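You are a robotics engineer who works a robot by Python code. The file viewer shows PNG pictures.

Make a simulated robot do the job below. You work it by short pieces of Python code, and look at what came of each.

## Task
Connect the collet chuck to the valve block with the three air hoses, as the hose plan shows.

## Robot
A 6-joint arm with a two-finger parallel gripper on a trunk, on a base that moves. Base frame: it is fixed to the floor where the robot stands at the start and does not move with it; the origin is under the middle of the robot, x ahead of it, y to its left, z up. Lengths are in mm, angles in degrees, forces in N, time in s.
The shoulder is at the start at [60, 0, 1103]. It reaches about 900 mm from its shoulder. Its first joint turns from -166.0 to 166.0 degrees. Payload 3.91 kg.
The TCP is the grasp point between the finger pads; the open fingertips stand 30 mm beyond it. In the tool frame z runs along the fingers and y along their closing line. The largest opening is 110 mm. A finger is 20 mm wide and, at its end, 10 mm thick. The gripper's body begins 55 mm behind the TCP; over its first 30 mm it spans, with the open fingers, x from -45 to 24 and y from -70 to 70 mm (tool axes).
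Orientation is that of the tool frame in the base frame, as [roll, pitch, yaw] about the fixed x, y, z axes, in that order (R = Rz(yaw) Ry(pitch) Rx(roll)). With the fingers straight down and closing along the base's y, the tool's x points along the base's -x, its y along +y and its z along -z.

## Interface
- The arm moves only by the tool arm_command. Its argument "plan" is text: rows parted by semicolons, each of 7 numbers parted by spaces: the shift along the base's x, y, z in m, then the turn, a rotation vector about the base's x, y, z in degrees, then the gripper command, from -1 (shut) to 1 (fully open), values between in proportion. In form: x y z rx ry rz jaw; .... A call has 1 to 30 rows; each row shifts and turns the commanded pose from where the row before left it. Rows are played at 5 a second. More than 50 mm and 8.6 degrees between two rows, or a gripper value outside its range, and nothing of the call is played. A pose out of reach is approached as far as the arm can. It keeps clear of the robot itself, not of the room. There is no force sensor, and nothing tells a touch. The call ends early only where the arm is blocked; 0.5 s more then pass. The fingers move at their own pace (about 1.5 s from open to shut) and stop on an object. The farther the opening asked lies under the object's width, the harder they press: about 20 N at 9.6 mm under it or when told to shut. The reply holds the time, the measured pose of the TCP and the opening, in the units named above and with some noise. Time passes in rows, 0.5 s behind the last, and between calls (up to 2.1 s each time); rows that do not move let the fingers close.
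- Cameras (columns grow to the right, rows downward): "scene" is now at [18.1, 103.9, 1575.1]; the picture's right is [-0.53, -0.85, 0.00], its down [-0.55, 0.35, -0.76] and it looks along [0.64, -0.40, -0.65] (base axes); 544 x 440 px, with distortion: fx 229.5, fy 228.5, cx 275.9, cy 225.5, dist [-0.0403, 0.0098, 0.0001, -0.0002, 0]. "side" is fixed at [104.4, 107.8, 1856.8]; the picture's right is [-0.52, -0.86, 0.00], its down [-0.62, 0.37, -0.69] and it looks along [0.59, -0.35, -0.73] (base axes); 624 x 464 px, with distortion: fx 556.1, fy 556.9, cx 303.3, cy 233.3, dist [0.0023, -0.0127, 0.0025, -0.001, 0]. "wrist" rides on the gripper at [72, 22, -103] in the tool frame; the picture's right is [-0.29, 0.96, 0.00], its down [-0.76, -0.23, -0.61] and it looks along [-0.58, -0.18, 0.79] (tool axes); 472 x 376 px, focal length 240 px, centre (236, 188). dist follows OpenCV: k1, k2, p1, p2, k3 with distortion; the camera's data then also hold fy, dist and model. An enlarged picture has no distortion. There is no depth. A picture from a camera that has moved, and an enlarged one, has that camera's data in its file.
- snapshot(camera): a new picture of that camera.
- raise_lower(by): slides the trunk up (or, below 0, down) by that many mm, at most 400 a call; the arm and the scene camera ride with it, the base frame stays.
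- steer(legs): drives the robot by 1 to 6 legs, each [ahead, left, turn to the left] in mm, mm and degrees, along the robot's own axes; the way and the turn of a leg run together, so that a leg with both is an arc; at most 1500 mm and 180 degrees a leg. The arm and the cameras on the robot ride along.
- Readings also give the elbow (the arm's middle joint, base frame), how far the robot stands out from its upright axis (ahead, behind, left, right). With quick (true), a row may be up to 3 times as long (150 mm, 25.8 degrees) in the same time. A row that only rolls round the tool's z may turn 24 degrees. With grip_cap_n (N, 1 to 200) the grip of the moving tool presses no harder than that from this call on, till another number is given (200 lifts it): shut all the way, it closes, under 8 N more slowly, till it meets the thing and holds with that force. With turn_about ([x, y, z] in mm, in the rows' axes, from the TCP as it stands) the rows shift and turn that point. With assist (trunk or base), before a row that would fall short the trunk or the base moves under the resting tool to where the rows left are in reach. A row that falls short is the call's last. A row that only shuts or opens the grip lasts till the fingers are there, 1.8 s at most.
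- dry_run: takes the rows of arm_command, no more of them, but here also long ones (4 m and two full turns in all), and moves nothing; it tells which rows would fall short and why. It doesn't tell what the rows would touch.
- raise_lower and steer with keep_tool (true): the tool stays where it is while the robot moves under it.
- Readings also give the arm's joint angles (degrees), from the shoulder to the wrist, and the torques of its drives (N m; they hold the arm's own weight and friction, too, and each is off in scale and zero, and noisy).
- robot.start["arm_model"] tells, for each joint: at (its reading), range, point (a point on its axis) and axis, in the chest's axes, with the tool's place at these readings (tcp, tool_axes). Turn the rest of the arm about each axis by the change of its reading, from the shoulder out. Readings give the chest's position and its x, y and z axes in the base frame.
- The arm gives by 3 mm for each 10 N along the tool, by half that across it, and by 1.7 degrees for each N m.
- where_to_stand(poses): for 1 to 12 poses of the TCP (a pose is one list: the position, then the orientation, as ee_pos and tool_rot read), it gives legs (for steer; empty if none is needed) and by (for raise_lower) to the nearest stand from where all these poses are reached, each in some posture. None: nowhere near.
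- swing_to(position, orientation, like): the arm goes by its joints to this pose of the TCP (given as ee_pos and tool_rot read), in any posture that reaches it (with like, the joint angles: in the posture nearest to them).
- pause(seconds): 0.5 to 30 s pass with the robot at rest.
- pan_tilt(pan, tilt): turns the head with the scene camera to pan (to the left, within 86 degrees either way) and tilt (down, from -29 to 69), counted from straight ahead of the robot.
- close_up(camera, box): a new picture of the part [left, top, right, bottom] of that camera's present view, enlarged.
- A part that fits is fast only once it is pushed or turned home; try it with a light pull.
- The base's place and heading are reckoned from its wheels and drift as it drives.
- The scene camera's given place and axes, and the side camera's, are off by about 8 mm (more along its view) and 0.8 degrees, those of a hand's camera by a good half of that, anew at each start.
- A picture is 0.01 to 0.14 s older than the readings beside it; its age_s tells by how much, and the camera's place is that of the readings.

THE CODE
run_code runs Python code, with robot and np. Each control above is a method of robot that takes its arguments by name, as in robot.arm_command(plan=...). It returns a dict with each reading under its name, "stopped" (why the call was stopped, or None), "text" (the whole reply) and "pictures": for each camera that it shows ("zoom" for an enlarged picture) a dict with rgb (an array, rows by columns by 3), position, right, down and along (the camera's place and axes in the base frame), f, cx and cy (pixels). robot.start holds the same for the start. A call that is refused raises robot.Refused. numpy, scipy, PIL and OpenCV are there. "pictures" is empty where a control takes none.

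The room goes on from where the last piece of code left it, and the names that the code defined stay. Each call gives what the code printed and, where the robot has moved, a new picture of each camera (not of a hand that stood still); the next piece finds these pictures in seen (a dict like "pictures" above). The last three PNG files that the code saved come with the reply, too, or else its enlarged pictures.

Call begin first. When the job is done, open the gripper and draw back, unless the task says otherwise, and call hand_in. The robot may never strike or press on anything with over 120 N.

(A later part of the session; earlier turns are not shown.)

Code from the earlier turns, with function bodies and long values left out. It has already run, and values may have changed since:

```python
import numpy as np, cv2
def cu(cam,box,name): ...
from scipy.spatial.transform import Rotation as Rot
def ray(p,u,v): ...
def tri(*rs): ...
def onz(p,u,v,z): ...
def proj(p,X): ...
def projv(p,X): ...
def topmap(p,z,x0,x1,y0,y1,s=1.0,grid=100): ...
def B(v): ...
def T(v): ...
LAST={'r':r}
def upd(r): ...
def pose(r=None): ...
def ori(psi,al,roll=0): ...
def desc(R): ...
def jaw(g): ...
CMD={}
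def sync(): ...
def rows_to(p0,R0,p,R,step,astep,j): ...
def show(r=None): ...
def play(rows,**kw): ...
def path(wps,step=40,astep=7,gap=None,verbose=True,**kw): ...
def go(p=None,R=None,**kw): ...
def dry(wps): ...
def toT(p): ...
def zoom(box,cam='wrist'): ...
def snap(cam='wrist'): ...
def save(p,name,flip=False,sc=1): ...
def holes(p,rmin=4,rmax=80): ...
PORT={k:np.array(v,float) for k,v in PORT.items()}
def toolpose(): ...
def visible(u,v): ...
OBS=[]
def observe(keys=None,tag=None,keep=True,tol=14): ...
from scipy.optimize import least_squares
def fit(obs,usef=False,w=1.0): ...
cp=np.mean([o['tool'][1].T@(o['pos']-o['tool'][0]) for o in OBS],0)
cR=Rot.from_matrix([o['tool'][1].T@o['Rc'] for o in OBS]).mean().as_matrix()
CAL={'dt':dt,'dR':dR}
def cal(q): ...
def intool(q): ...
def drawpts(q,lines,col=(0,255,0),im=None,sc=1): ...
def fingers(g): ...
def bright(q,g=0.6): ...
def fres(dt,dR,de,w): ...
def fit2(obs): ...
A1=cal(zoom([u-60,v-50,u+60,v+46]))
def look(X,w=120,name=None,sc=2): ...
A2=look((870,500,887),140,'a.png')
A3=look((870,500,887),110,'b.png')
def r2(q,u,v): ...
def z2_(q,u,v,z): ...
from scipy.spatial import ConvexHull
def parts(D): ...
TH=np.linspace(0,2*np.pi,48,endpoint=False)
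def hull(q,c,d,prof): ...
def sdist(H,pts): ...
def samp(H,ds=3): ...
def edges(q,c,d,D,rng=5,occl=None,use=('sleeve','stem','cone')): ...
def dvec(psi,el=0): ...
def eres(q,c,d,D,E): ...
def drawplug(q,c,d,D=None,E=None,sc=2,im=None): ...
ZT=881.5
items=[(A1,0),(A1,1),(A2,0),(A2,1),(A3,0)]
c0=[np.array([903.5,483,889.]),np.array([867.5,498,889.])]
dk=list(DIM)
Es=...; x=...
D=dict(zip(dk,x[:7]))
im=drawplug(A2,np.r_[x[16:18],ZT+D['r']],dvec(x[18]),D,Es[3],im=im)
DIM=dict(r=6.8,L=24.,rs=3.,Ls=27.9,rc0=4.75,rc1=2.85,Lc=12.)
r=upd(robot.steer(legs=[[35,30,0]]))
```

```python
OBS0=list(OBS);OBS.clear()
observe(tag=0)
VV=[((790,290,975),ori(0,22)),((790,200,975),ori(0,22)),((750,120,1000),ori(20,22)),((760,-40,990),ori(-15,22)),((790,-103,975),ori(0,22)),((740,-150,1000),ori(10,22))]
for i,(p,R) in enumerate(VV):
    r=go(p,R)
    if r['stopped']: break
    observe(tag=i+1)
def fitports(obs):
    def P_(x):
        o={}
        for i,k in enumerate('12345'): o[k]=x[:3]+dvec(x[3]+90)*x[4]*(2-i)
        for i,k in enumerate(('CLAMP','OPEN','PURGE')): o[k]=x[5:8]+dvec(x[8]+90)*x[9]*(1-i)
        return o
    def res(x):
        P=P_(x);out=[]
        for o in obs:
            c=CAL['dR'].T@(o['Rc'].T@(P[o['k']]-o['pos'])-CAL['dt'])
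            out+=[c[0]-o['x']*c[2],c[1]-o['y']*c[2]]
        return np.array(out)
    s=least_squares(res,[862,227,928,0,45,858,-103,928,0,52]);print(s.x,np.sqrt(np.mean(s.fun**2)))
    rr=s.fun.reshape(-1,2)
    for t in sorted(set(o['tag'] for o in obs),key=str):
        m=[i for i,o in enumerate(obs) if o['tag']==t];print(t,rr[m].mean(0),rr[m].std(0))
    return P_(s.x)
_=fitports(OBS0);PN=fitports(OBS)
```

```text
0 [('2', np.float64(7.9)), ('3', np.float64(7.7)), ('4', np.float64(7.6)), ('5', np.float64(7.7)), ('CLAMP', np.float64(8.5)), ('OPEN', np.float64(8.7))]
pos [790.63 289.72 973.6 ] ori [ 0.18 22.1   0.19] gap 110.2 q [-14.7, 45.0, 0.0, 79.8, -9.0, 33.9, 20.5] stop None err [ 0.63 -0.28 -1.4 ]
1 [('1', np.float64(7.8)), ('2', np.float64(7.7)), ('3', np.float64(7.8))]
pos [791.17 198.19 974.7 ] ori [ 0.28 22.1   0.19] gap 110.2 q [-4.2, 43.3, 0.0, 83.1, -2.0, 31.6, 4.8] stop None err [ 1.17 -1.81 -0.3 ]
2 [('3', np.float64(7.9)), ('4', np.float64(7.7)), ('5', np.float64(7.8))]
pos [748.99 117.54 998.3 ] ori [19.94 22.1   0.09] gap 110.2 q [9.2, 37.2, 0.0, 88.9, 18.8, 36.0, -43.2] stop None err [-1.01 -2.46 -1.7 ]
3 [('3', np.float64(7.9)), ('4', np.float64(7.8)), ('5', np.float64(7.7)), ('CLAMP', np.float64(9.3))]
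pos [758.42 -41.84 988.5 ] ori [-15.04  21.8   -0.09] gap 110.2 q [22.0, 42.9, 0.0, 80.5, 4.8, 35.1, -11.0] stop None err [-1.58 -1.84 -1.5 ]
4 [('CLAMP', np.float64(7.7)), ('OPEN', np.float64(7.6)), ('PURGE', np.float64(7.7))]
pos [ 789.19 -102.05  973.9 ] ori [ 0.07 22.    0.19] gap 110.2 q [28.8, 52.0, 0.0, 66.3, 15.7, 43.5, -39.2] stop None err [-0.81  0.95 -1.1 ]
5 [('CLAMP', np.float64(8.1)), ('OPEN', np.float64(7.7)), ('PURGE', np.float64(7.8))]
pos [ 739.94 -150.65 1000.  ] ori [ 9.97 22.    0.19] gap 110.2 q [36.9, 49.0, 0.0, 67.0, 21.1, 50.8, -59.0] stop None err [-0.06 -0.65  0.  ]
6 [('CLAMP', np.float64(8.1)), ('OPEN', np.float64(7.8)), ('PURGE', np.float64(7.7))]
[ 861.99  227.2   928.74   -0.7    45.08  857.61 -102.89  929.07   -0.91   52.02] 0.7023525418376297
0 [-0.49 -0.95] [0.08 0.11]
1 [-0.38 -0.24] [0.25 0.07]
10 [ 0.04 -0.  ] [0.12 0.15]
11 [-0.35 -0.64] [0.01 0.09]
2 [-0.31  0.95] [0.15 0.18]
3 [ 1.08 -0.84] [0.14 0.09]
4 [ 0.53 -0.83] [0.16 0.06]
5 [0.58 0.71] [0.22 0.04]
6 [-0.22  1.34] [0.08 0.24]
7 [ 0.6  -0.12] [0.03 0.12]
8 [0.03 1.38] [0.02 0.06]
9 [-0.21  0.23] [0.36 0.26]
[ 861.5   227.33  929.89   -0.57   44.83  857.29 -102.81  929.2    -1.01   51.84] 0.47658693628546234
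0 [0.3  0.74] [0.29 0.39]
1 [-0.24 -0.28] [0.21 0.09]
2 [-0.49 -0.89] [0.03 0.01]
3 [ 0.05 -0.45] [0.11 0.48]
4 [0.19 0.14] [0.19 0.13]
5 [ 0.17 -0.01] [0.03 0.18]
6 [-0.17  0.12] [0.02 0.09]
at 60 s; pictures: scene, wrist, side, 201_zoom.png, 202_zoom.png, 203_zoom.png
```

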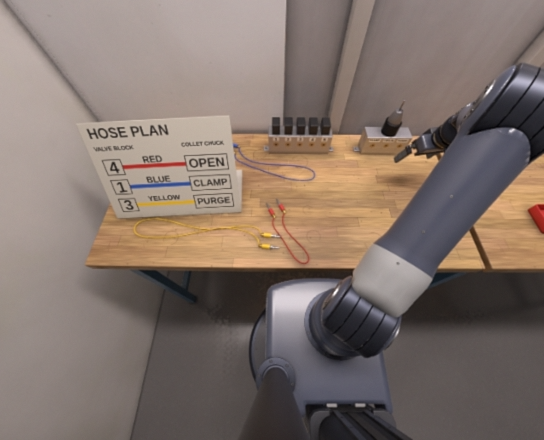

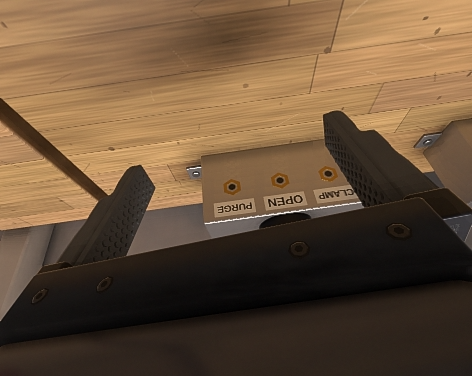

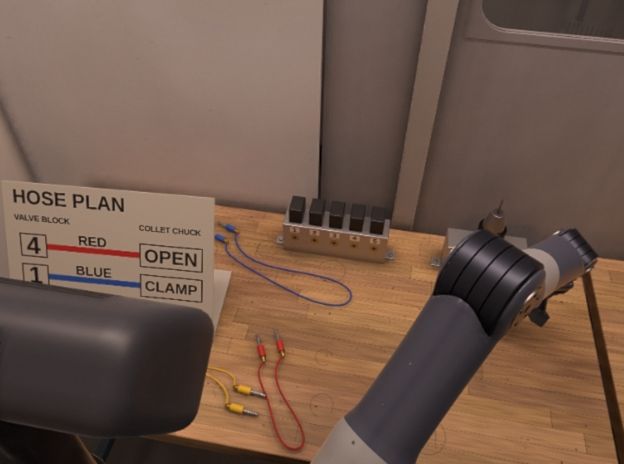

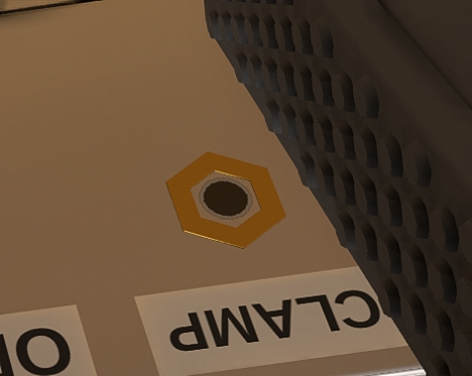

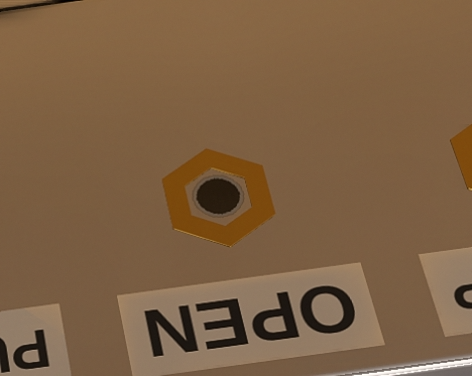

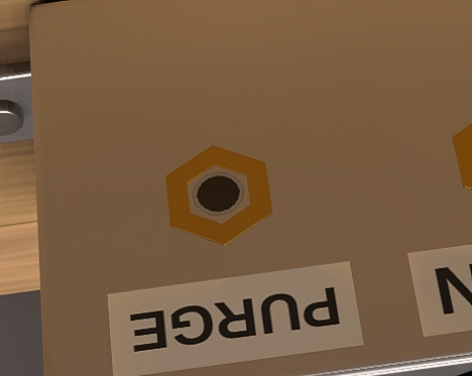

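```python
PSI=-0.75
for i,k in enumerate('12345'): PORT[k]=np.array([861.7,227.3,929.4])+dvec(PSI+90)*45*(2-i)
for i,k in enumerate(('CLAMP','OPEN','PURGE')): PORT[k]=np.array([857.4,-102.8,929.2])+dvec(PSI+90)*52*(1-i)
def grip_pose(c,psi,al=22,s=-1.5,clear=0.7,up=0):
    R=ori(psi,al);a=np.radians(al)
    zp=30-(DIM['r']-clear-10*np.sin(a))/np.cos(a)
    return np.array(c,float)+s*dvec(psi)-zp*R[:,2]+[0,0,up],R
def nudge(dp,dr=None,step=10,**kw):
    R=CMD['R'] if dr is None else Rot.from_rotvec(dr,degrees=True).as_matrix()@CMD['R']
    return go(CMD['p']+np.array(dp,float),R,step=step,**kw)
def settle(p,R,n=3,tol=0.35,atol=0.25):
    for i in range(n):
        pm,Rm=pose();e=np.array(p)-pm;er=Rot.from_matrix(R@Rm.T).as_rotvec(degrees=True)
        if np.linalg.norm(e)<tol and np.linalg.norm(er)<atol: break
        nudge(e,er if np.linalg.norm(er)>=atol else None,verbose=False)
    pm,Rm=pose();print('settled',pm,desc(Rm),'err',pm-p)
def finger_hulls(q,tp,g):
    p,R=tp;out=[]
    for s in (1,-1):
        for (z0,z1,w,t) in [(30,10,10,11),(12,-55,12,17)]:
            X=np.array([(x,s*(g/2+y),z) for x in (-w,w) for y in (0,t) for z in (z0,z1)])@R.T+p
            u,v=projv(q,X);pp=np.stack([u,v],1);out.append(pp[ConvexHull(pp).vertices])
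    return out
def fit_lying(q,c,psi,g=None,rngs=(14,9,5,3),name='a.png'):
    x=np.array([c[0],c[1],psi],float);oc=finger_hulls(q,q['tool'],g or LAST['r']['finger_gap'])
    for rng in rngs:
        E=edges(q,np.r_[x[:2],ZT+DIM['r']],dvec(x[2]),DIM,rng,oc)
        s=least_squares(lambda x:eres(q,np.r_[x[:2],ZT+DIM['r']],dvec(x[2]),DIM,E),x,loss='cauchy',f_scale=0.8,diff_step=1e-5,max_nfev=30);x=s.x
    c=np.r_[x[:2],ZT+DIM['r']]
    print('plug',c,x[2],'med',np.median(abs(s.fun)),len(s.fun))
    if name: save(drawplug(q,c,dvec(x[2]),DIM,E),name)
    return c,x[2]
c,psi=np.array([867.4,496.8,ZT+6.8]),66.1
pg,Rg=grip_pose(c,psi)
W=[((740,200,1030),ori(20,22)),((810,400,1020),ori(60,22)),(pg+[0,0,80],Rg),(pg+[0,0,35],Rg)]
dry(W+[(pg,Rg)])
path(W,gap=32)
settle(pg+[0,0,35],Rg)
q=look(c,130);c,psi=fit_lying(q,c,psi)
```

```text
every row is in reach
pos [862.   484.59 947.8 ] ori [65.84 21.7   0.09] gap 32.2 q [-23.0, 69.4, 0.0, 36.2, 17.3, 59.4, -50.4] stop None err [-0.62 -1.43 -0.96]
settled [862.98 486.95 949.5 ] [66.51 21.9  -0.46] err [0.36 0.92 0.74]
plug [869.18 497.72 888.3 ] 65.91471838617055 med 0.24979409894345395 177
at 67 s; pictures: scene, wrist, side, a.png
```

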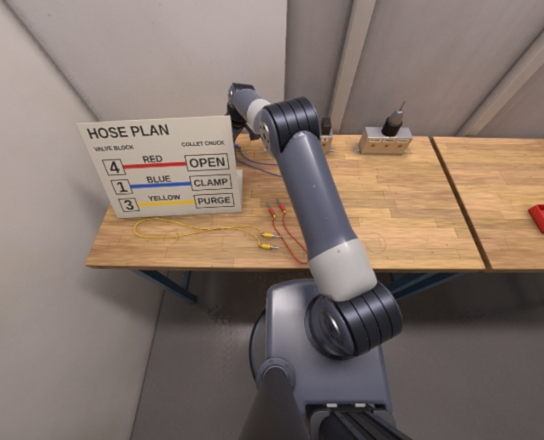

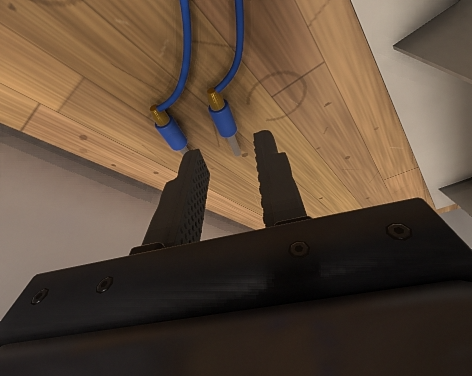

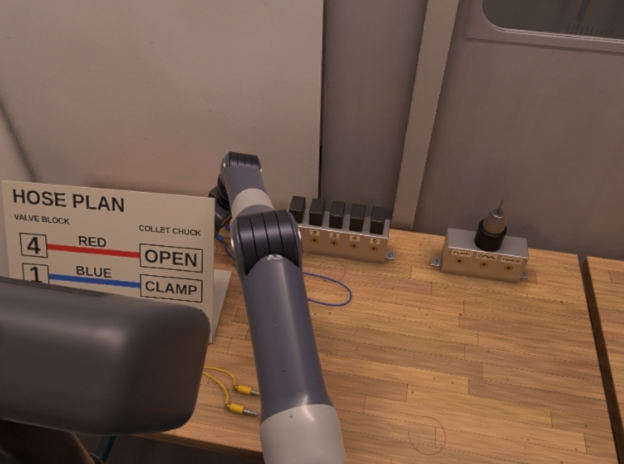

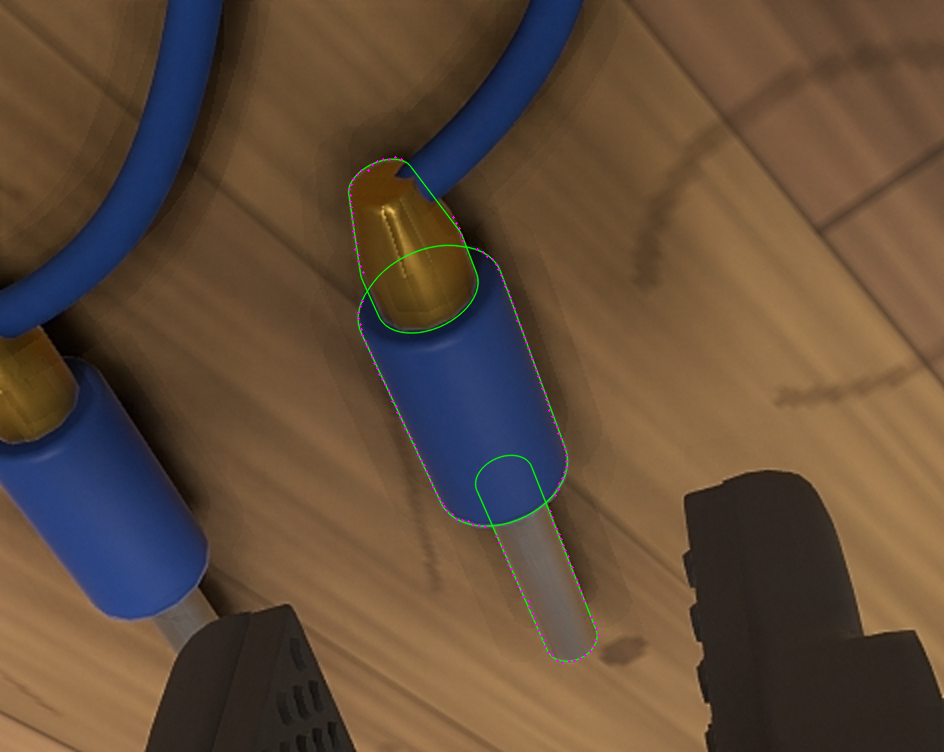

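```python
pg,Rg=grip_pose(c,psi)
def rel(p,R=None,step=10,**kw):
    pm,Rm=pose()
    dr=None if R is None else Rot.from_matrix(R@Rm.T).as_rotvec(degrees=True)
    return nudge(np.array(p)-pm,dr,step=step,**kw)
rel(pg+[0,0,6],Rg,step=8);print(pose()[0]-pg,LAST['r']['joint torques'])
q=look(c,130);c,psi=fit_lying(q,c,psi);pg,Rg=grip_pose(c,psi);print(pose()[0]-pg,LAST['r']['joint torques'])
```

```text
pos [862.83 486.67 919.  ] ori [65.91 22.    0.28] gap 32.2 q [-23.1, 72.3, 0.0, 35.5, 18.1, 57.2, -51.2] stop None err [-2.03 -0.74 -1.01]
[-1.54 -0.29  5.24] [0.28, -25.53, -0.35, -7.28, 0.26, -0.17, 0.1]
plug [868.9  498.42 888.3 ] 66.05309934698151 med 0.2551421121087287 177
[-1.36 -0.91  5.34] [0.54, -25.76, -0.3, -7.09, 0.28, -0.22, 0.09]
at 69 s; pictures: scene, wrist, side, a.png
```

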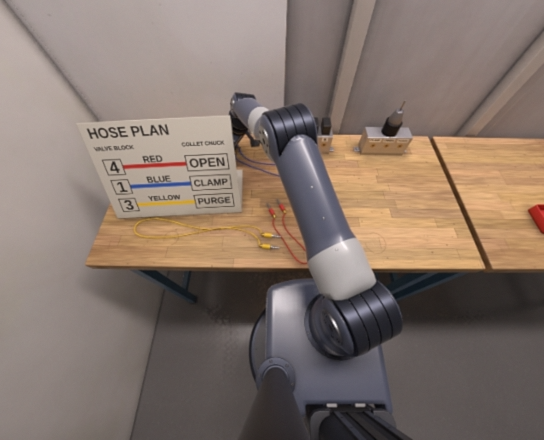

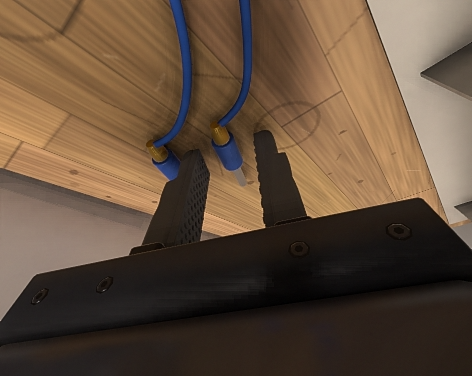

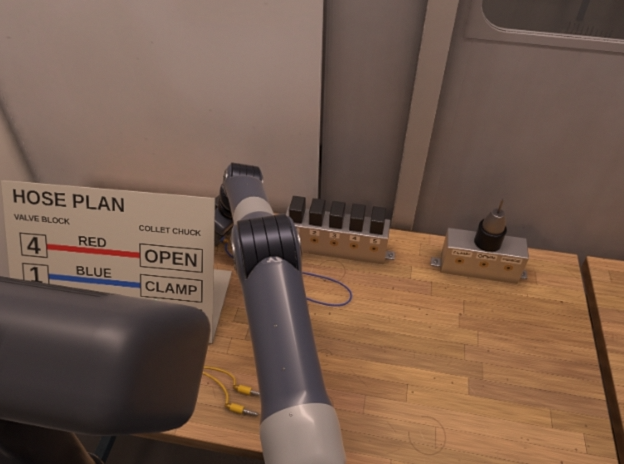

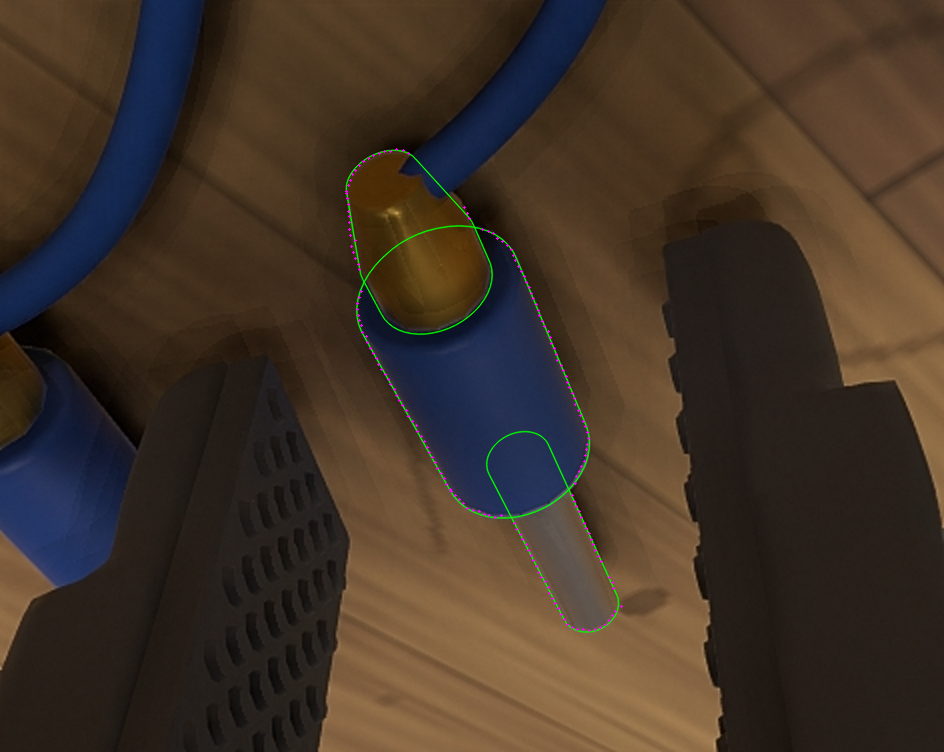

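```python
def st(tag=''):
    r=LAST['r'];print(tag,'pos',pose()[0],'cmd-err',pose()[0]-CMD['p'],'ori',desc(pose()[1]),'tq',r['joint torques'],'gap',r['finger_gap'])
nudge([1.3,0.9,-2.5],verbose=False);st()
for i in range(4):
    nudge([0,0,-1],verbose=False);st(round(pose()[0][2]-pg[2],2))
```

```text
pos [864.46 488.   916.  ] cmd-err [-1.7  -0.31 -1.51] ori [65.91 22.    0.28] tq [0.39, -25.94, -0.3, -7.07, 0.25, -0.32, 0.1] gap 32.2
0.24 pos [864.53 487.92 914.  ] cmd-err [-1.63 -0.39 -2.51] ori [65.88 22.1   0.19] tq [0.64, -26.2, -0.26, -6.79, 0.34, -0.3, 0.03] gap 32.2
1.54 pos [864.45 487.86 915.3 ] cmd-err [-1.71 -0.45 -0.21] ori [66.01 22.    0.28] tq [0.37, -25.4, -0.33, -7.31, 0.2, -0.21, 0.11] gap 32.2
-0.36 pos [866.26 487.33 913.4 ] cmd-err [ 0.1  -0.98 -1.11] ori [66.01 22.    0.28] tq [0.71, -26.37, -0.29, -6.95, 0.31, -0.27, 0.06] gap 32.2
-1.26 pos [864.8  487.77 912.5 ] cmd-err [-1.36 -0.54 -1.01] ori [65.81 22.1   0.28] tq [0.55, -25.69, -0.25, -6.82, 0.32, -0.32, 0.05] gap 32.2
at 71 s; pictures: scene, wrist, side
```

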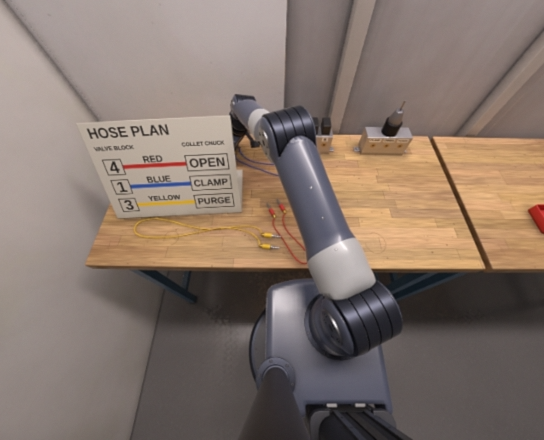

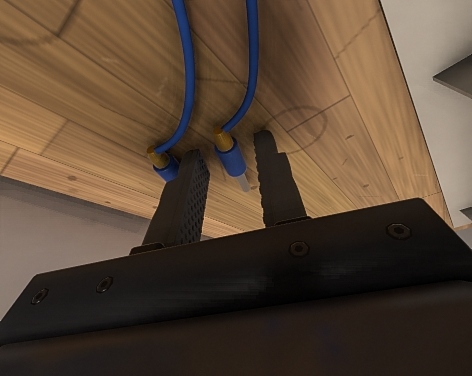

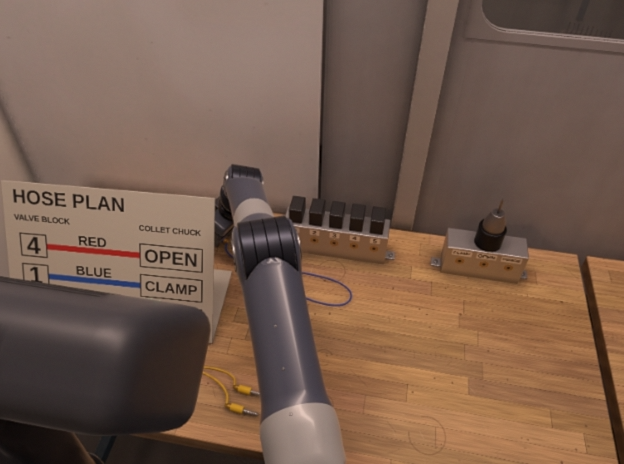

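```python
for i in range(3):
    nudge([0,0,-1],verbose=False);st(round(pose()[0][2]-pg[2],2))
    if LAST['r']['joint torques'][1]>-24: break
for i in range(2):
    upd(robot.pause(seconds=0.5));st('pause')
```

```text
-1.26 pos [864.8  487.77 912.5 ] cmd-err [-1.36 -0.54 -0.01] ori [65.81 22.1   0.28] tq [0.5, -26.12, -0.3, -7.0, 0.27, -0.24, 0.09] gap 32.2
-3.36 pos [865.44 489.01 910.4 ] cmd-err [-0.72  0.7  -1.11] ori [65.81 22.1   0.28] tq [-0.1, -25.78, -0.29, -6.63, 0.26, -0.34, 0.14] gap 32.2
-3.36 pos [865.36 488.94 910.4 ] cmd-err [-0.8   0.63 -0.11] ori [65.84 22.1   0.09] tq [0.69, -24.44, -0.3, -5.99, 0.25, -0.17, 0.05] gap 32.1
pause pos [865.36 488.94 910.4 ] cmd-err [-0.8   0.63 -0.11] ori [65.84 22.1   0.09] tq [0.57, -24.07, -0.32, -6.02, 0.14, -0.18, 0.09] gap 32.1
pause pos [865.36 488.94 910.4 ] cmd-err [-0.8   0.63 -0.11] ori [65.84 22.1   0.09] tq [0.58, -23.92, -0.3, -6.31, 0.16, -0.18, 0.08] gap 32.1
at 73 s; pictures: scene, wrist, side
```

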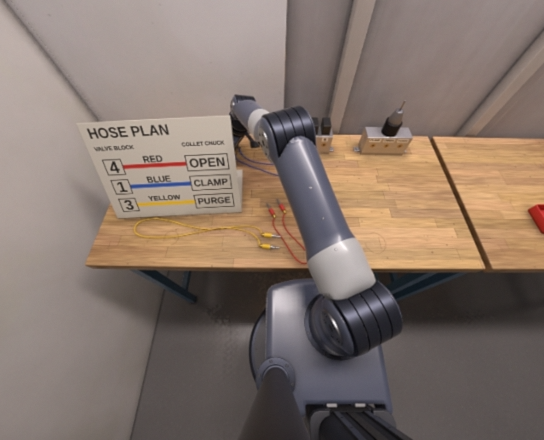

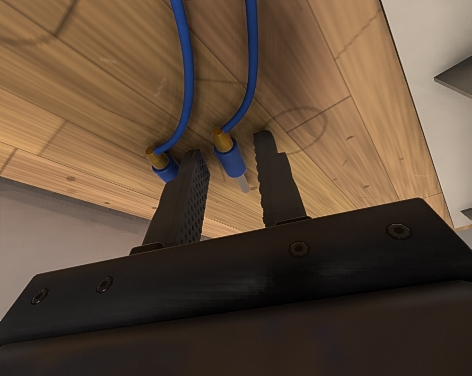

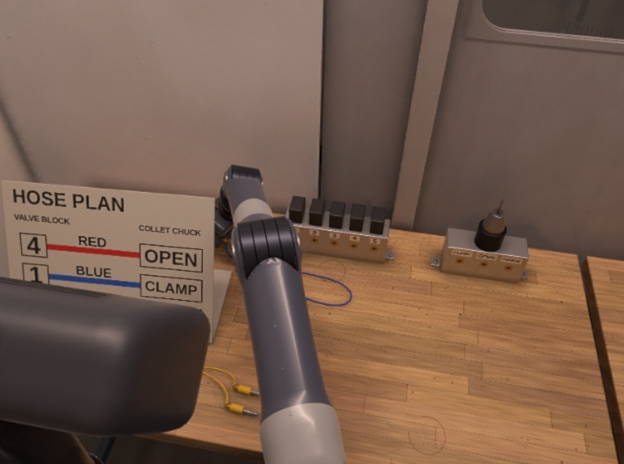

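```python
nudge([0,0,1.2],verbose=False);st()
G0=look(c,110);c,psi=fit_lying(G0,c,psi,name='a.png');print(pose()[0]-grip_pose(c,psi)[0])
go(gap=0,verbose=False);upd(robot.pause(seconds=0.5));st('shut')
G1=look(c,110,'b.png')
```

```text
pos [865.36 488.94 910.4 ] cmd-err [-0.8   0.63 -1.31] ori [65.84 22.1   0.09] tq [0.81, -25.42, -0.34, -6.95, 0.15, -0.05, 0.15] gap 32.2
plug [868.11 497.3  888.3 ] 65.98250060300664 med 0.4553437924936645 199
[ 2.05  2.4  -3.36]
shut pos [865.42 488.72 910.4 ] cmd-err [-0.74  0.41 -1.31] ori [66.01 21.9   0.28] tq [0.26, -25.48, -0.32, -6.72, 0.34, -0.19, 0.09] gap 12.9
at 76 s; pictures: scene, wrist, side, a.png, b.png
```

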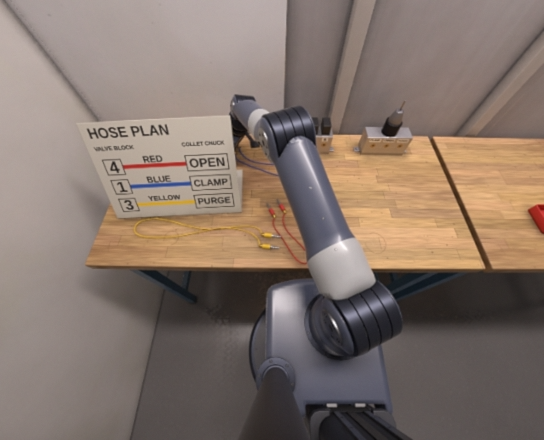

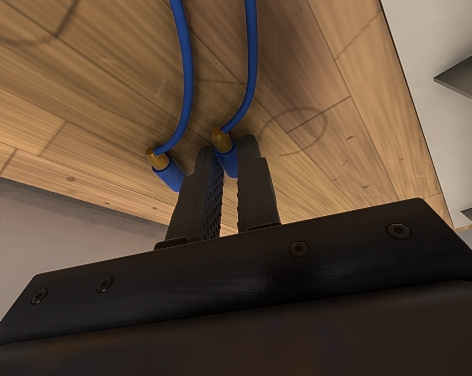

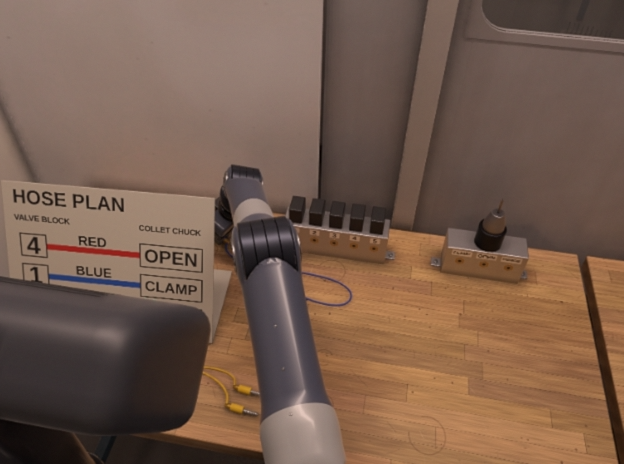

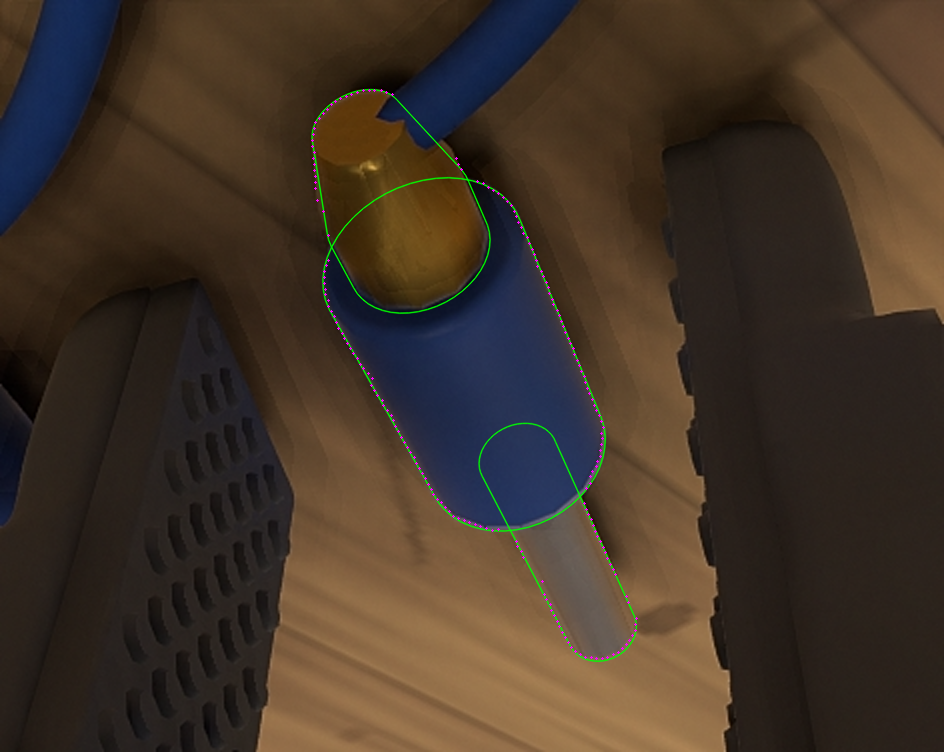

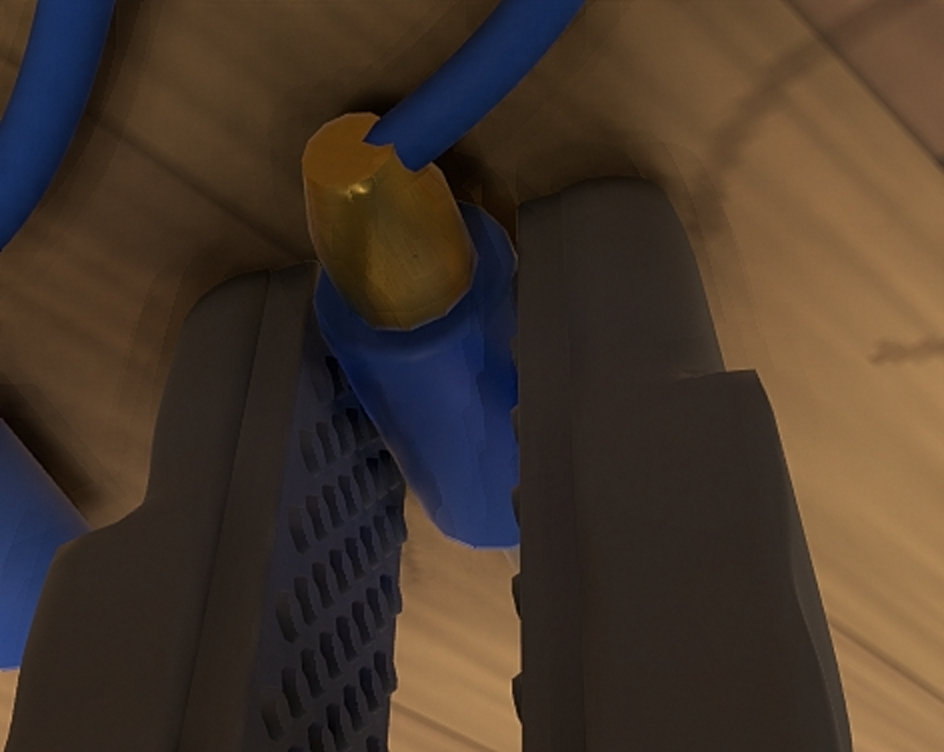

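```python
DIM=dict(r=6.83,L=24.,rs=3.03,Ls=28.,rc0=4.78,rc1=2.85,Lc=12.)
I3=(np.zeros(3),np.eye(3))
def fit_tool(q,x0,free,g,rngs=(10,6,4,3),name=None,use=('sleeve','stem','cone')):
    # x = centre(3) in tool frame, al (pitch), yaw
    qt=intool(q);x=np.array(x0,float);oc=finger_hulls(qt,I3,g)
    def cd(x):
        a,b=np.radians(x[3:5]);return x[:3],np.array([-np.cos(a)*np.cos(b),np.sin(b),np.sin(a)*np.cos(b)])
    for rng in rngs:
        E=edges(qt,*cd(x),DIM,rng,oc,use)
        def res(y):
            xx=x.copy();xx[free]=y-100;return eres(qt,*cd(xx),DIM,E)
        s=least_squares(res,x[free]+100,loss='cauchy',f_scale=0.8,diff_step=1e-5,max_nfev=30);x[free]=s.x-100
    c_,d_=cd(x);print('in tool',x,'tip',c_+40*d_,'med %.2f'%np.median(abs(s.fun)),len(s.fun))
    if name: save(drawplug(qt,c_,d_,DIM,E),name)
    return x,c_,d_
p_,R_=G0['tool'];c_t=R_.T@(c-p_);print(c_t)
x0=np.r_[c_t,22,0]
xa,_,_=fit_tool(G0,x0,[0,1,2,4],32.2,name='a.png')
xb,_,_=fit_tool(G0,xa,[0,1,2,3,4],32.2)
x1=xa.copy();x1[1]=0;x1[4]=0
xc,_,_=fit_tool(G1,x1,[0,2],13.6,name='b.png')
xd,_,_=fit_tool(G1,xc,[0,1,2],13.6)
xe,_,_=fit_tool(G1,xc,[0,2,3],13.6)
up_=np.array([-np.sin(np.radians(22)),0,-np.cos(np.radians(22))]);fw_=np.array([-np.cos(np.radians(22)),0,np.sin(np.radians(22))])
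for x in (x0,xa,xb,xc,xd,xe): print('over corner',(x[:3]-[9.8,0,30])@up_,'ahead of front corner',(x[:3]-[-9.8,0,30])@fw_+12)
```

```text
[ 0.2   0.84 23.77]
in tool [ 0.1   0.28 26.12 22.    0.1 ] tip [-36.99   0.35  41.1 ] med 0.28 195
in tool [ 0.08  0.27 26.16 21.98  0.07] tip [-37.02   0.32  41.13] med 0.30 195
in tool [-0.26  0.   26.35 22.    0.  ] tip [-37.35   0.    41.34] med 0.52 58
in tool [-0.38 -0.09 26.65 22.    0.  ] tip [-37.47  -0.09  41.64] med 0.52 60
in tool [-0.07  0.   26.18 22.53  0.  ] tip [-37.02   0.    41.51] med 0.69 61
over corner 9.36856753826443 ahead of front corner 0.39601340286846387
over corner 7.2329304212017576 ahead of front corner 1.3702375218815153
over corner 7.2034083551213035 ahead of front corner 1.4038063303149926
over corner 7.148839556291291 ahead of front corner 1.7878345518666343
over corner 6.91675684408924 ahead of front corner 2.0104183397925546
over corner 7.237981886385218 ahead of front corner 1.5483069670982577
at 76 s; pictures: a.png, b.png
```

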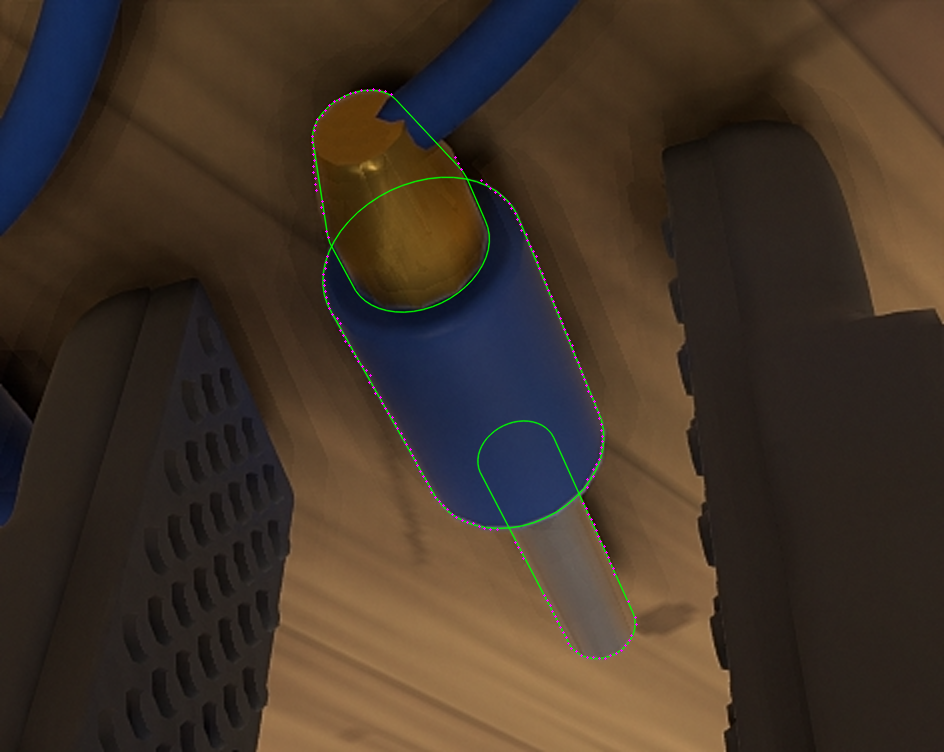

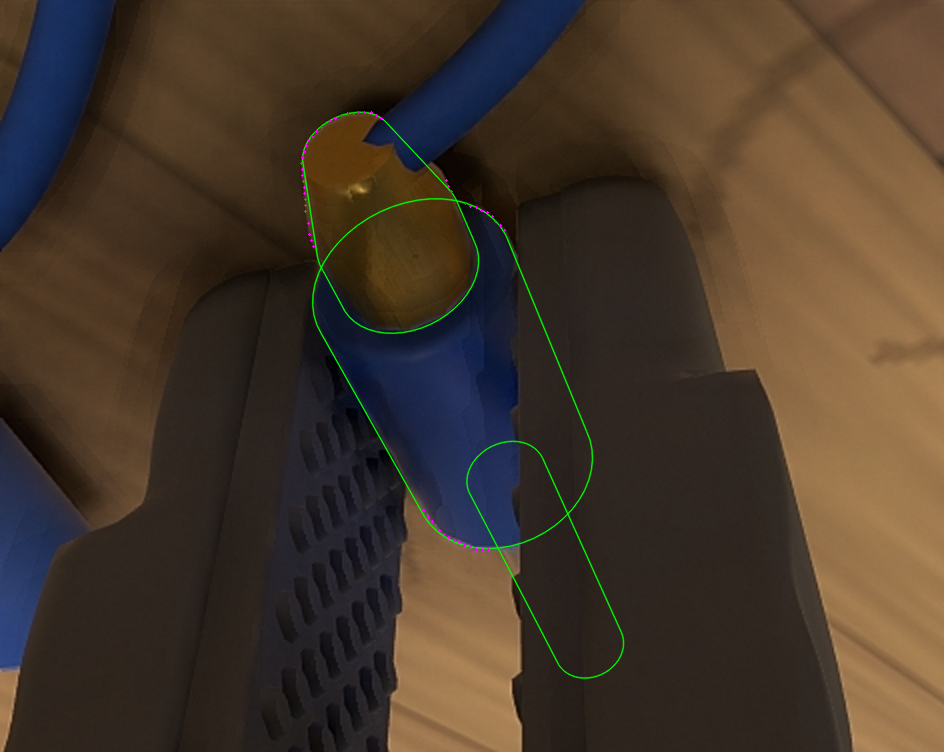

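```python
HAND={'x':xc.copy()}
def hand_cd():
    x=HAND['x'];a,b=np.radians(x[3:5]);return x[:3],np.array([-np.cos(a)*np.cos(b),np.sin(b),np.sin(a)*np.cos(b)])
def ins_pose(k,back,side=0,up=0):
    c_,d_=hand_cd();R=ori(PSI,HAND['x'][3])
    tip=PORT[k]-back*dvec(PSI)+side*dvec(PSI+90)+[0,0,up]
    return tip-R@(c_+40*d_),R
nudge([0,0,25],step=8);
G2=look(pose()[0]+pose()[1]@hand_cd()[0],110);fit_tool(G2,xc,[0,2],13.6)
W=[(CMD['p']+[-10,-10,50],None),((810,400,1000),ori(45,22)),((750,290,990),ori(10,22)),((730,100,985),ori(0,22)),ins_pose('CLAMP',60,0,15)]
path(W,step=25,astep=5)
G3=look(pose()[0]+pose()[1]@hand_cd()[0],110);fit_tool(G3,xc,[0,2],13.6,name='a.png')
```

```text
pos [866.17 486.84 935.1 ] ori [65.81 21.9   0.28] gap 12.9 q [-23.1, 71.5, 0.0, 34.0, 17.6, 59.5, -50.3] stop None err [ 0.01 -1.47 -1.61]
in tool [-0.46  0.   26.7  22.    0.  ] tip [-37.55   0.    41.69] med 0.52 60
pos [745.49 -50.18 967.7 ] ori [-0.53 21.9   0.19] gap 12.9 q [25.8, 44.7, 0.0, 81.7, 16.7, 34.9, -38.0] stop None err [-2.49 -0.81 -0.84]
in tool [-0.19  0.   26.19 22.    0.  ] tip [-37.28   0.    41.17] med 0.53 61
at 85 s; pictures: scene, wrist, side, a.png
```

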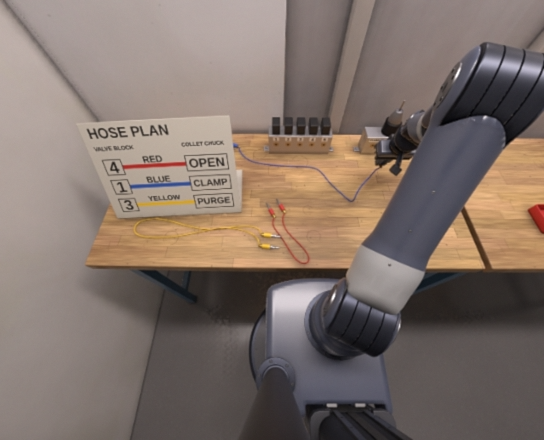

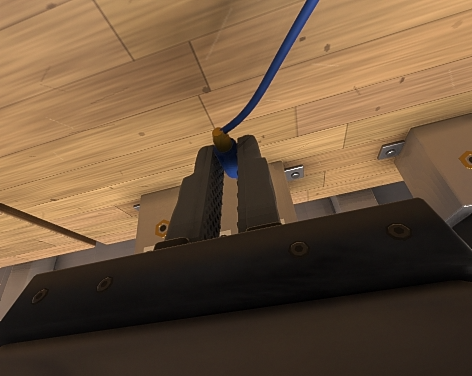

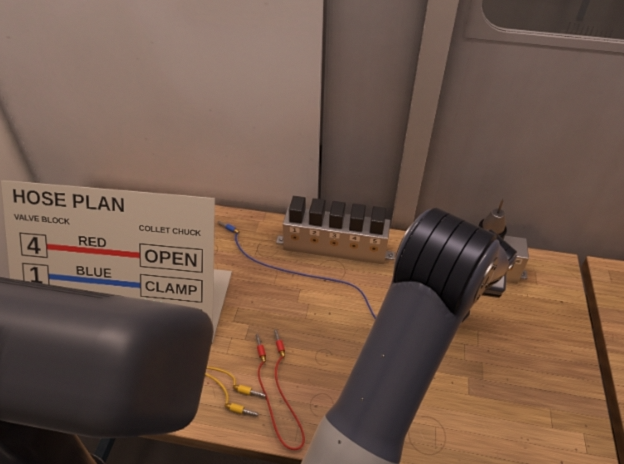

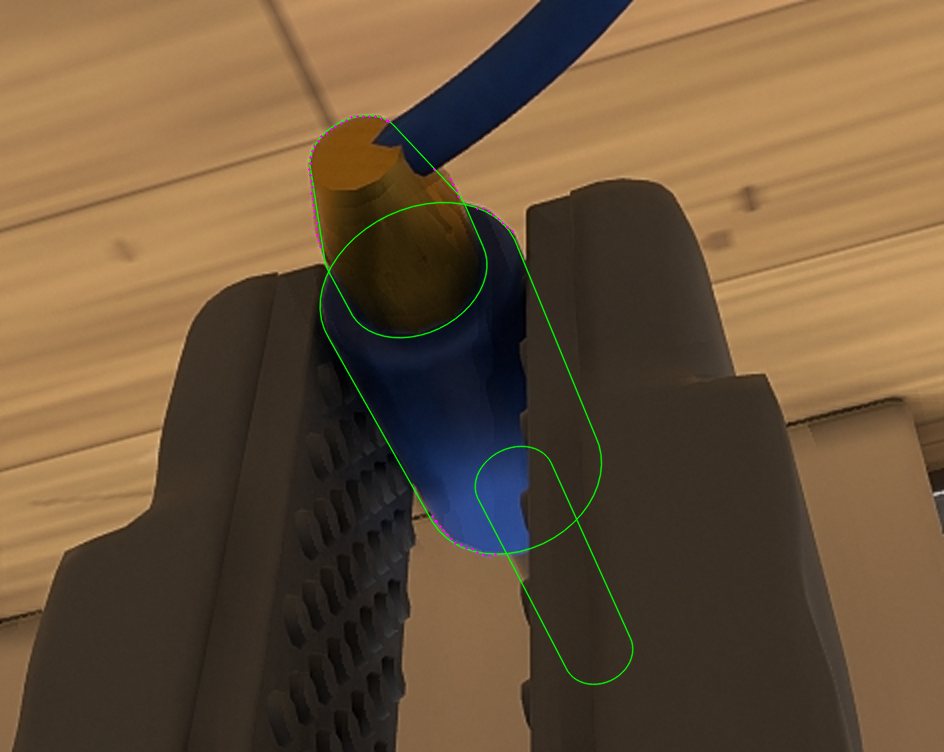

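```python
def measure(k,verbose=True,pause=True):
    grp=list('12345') if k in '12345' else ['CLAMP','OPEN','PURGE']
    if pause: upd(robot.pause(seconds=0.5))
    s=cal(snap());obs=[]
    for kk in grp:
        u,v=proj(s,PORT[kk])
        if not(15<u<457 and 15<v<361): continue
        bx=np.clip(u-39,0,472-78);by=np.clip(v-31,0,376-62)
        q=cal(zoom([bx,by,bx+78,by+62]));pu=proj(q,PORT[kk]);dist=(PORT[kk]-q['position'])@q['along']
        hs=[h for h in holes(q) if np.hypot(h[0]-pu[0],h[1]-pu[1])<5*q['f']/dist]
        if len(hs)==1: obs.append((kk,q,hs[0]))
    Rc=np.stack([s['right'],s['down'],s['along']],1)
    Rt=Rc@(cR@CAL['dR']).T;pt=s['position']-Rt@(cp+cR@CAL['dt'])
    def res(dl):
        out=[]
        for kk,q,h in obs:
            c=Rc.T@(PORT[kk]+dl-s['position'])
            out+=[(c[0]-(h[0]-q['cx'])/q['f']*c[2])/0.08,(c[1]-(h[1]-q['cy'])/q['f']*c[2])/0.08]
        return np.r_[out,dl/0.8]
    so=least_squares(res,np.zeros(3));dl=so.x
    c_,d_=hand_cd();tip=pt+Rt@(c_+40*d_);e=tip-(PORT[k]+dl);d=Rt@d_
    out=np.array([-e@dvec(PSI),e@dvec(PSI+90),e[2]])
    ang=np.degrees([np.arctan2(d[1],d[0]),np.arcsin(d[2])])-[PSI,0]
    if verbose: print(k,'holes',[o[0] for o in obs],'shift',dl,'res',so.fun[:-3]*0.08,'| back,side,up',out,'yaw,el',ang,'tq',LAST['r']['joint torques'])
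    return out,ang
p,R=ins_pose('CLAMP',8)
rel(p,R,step=15)
e,ang=measure('CLAMP')
save(zoom([100,110,330,290]),'a.png',sc=2)
```

```text
pos [802.23 -48.68 954.8 ] ori [-1.21 22.1  -0.28] gap 12.9 q [22.8, 52.0, 0.0, 70.4, 13.2, 37.5, -31.5] stop None err [-0.22  0.69  0.52]
CLAMP holes ['PURGE'] shift [ 0.33 -0.63  1.5 ] res [ 0.   -0.02] | back,side,up [6.25 0.83 0.83] yaw,el [-0.36  0.25] tq [0.51, -21.6, -0.28, -6.22, 0.12, -0.34, 0.09]
at 87 s; pictures: scene, wrist, side, a.png
```

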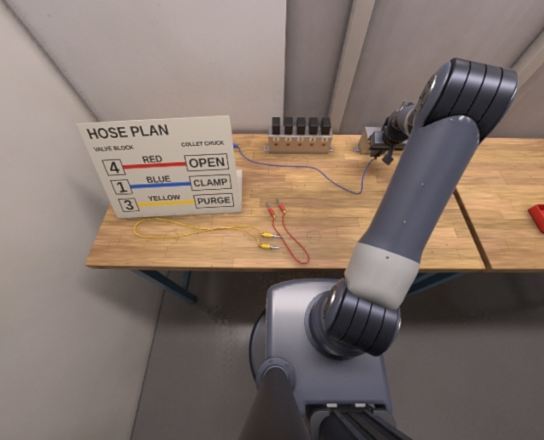

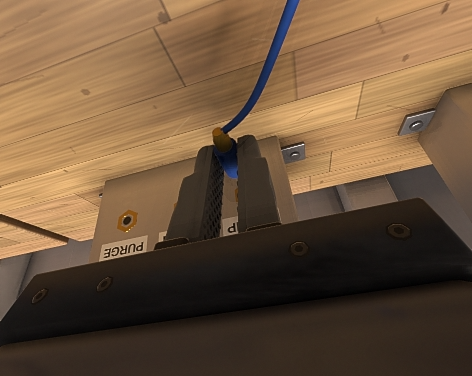

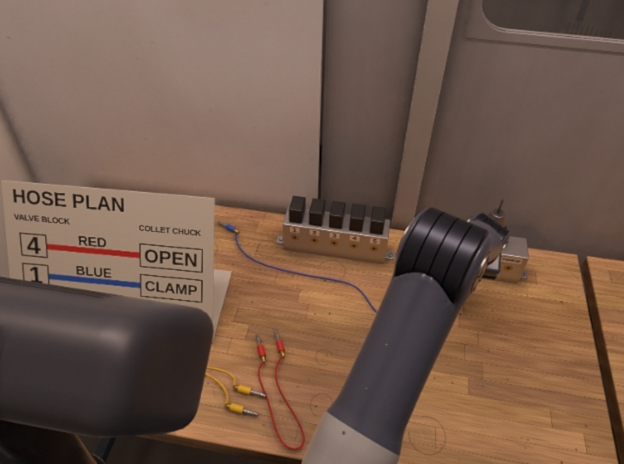

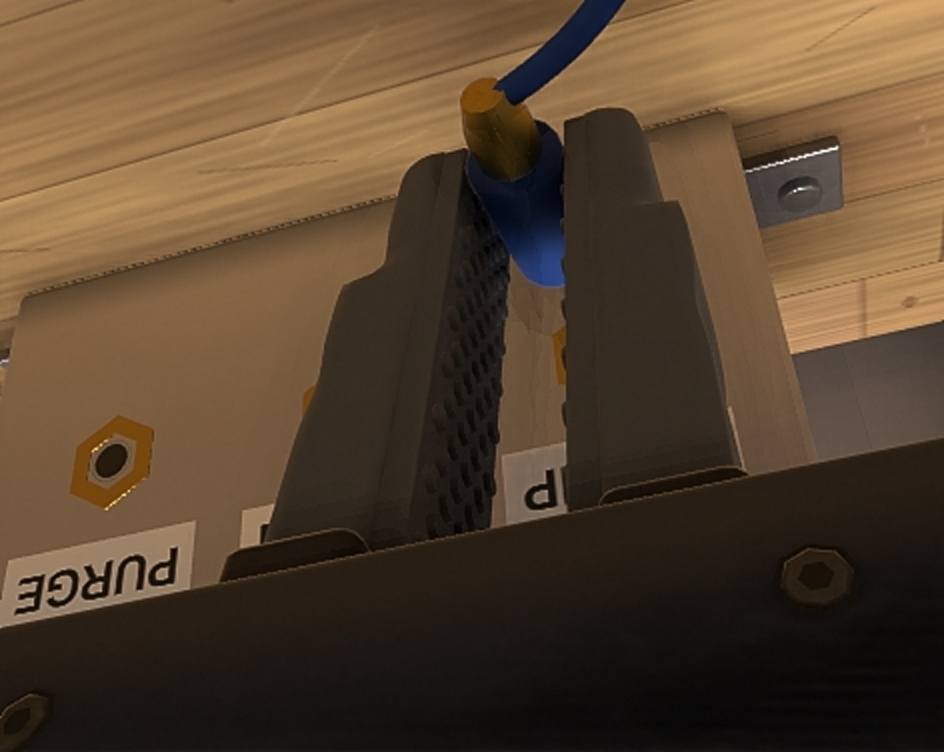

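```python
nudge([-1,14,-0.5],verbose=False);measure('CLAMP');save(zoom([100,110,330,290]),'a.png',sc=2)
nudge([0,6,0],verbose=False);measure('CLAMP')
nudge([0,-20.5,0],verbose=False);measure('CLAMP')
```

```text
CLAMP holes ['PURGE'] shift [0.56 0.37 0.38] res [-0.01 -0.01] | back,side,up [ 6.62 14.56 -0.9 ] yaw,el [-0.34  0.19] tq [0.58, -21.18, -0.31, -6.28, 0.12, -0.34, 0.09]
CLAMP holes ['OPEN', 'PURGE'] shift [ 0.25  0.25 -0.02] res [ 0.01  0.06 -0.02 -0.06] | back,side,up [ 7.29 20.97 -0.44] yaw,el [-0.35  0.2 ] tq [0.74, -20.8, -0.34, -6.2, 0.06, -0.36, 0.11]
CLAMP holes ['PURGE'] shift [-0.15 -0.08 -0.16] res [0. 0.] | back,side,up [ 7.85  0.7  -1.01] yaw,el [-0.35  0.21] tq [0.5, -21.58, -0.29, -6.12, 0.13, -0.35, 0.08]
at 91 s; pictures: scene, wrist, side, a.png
```

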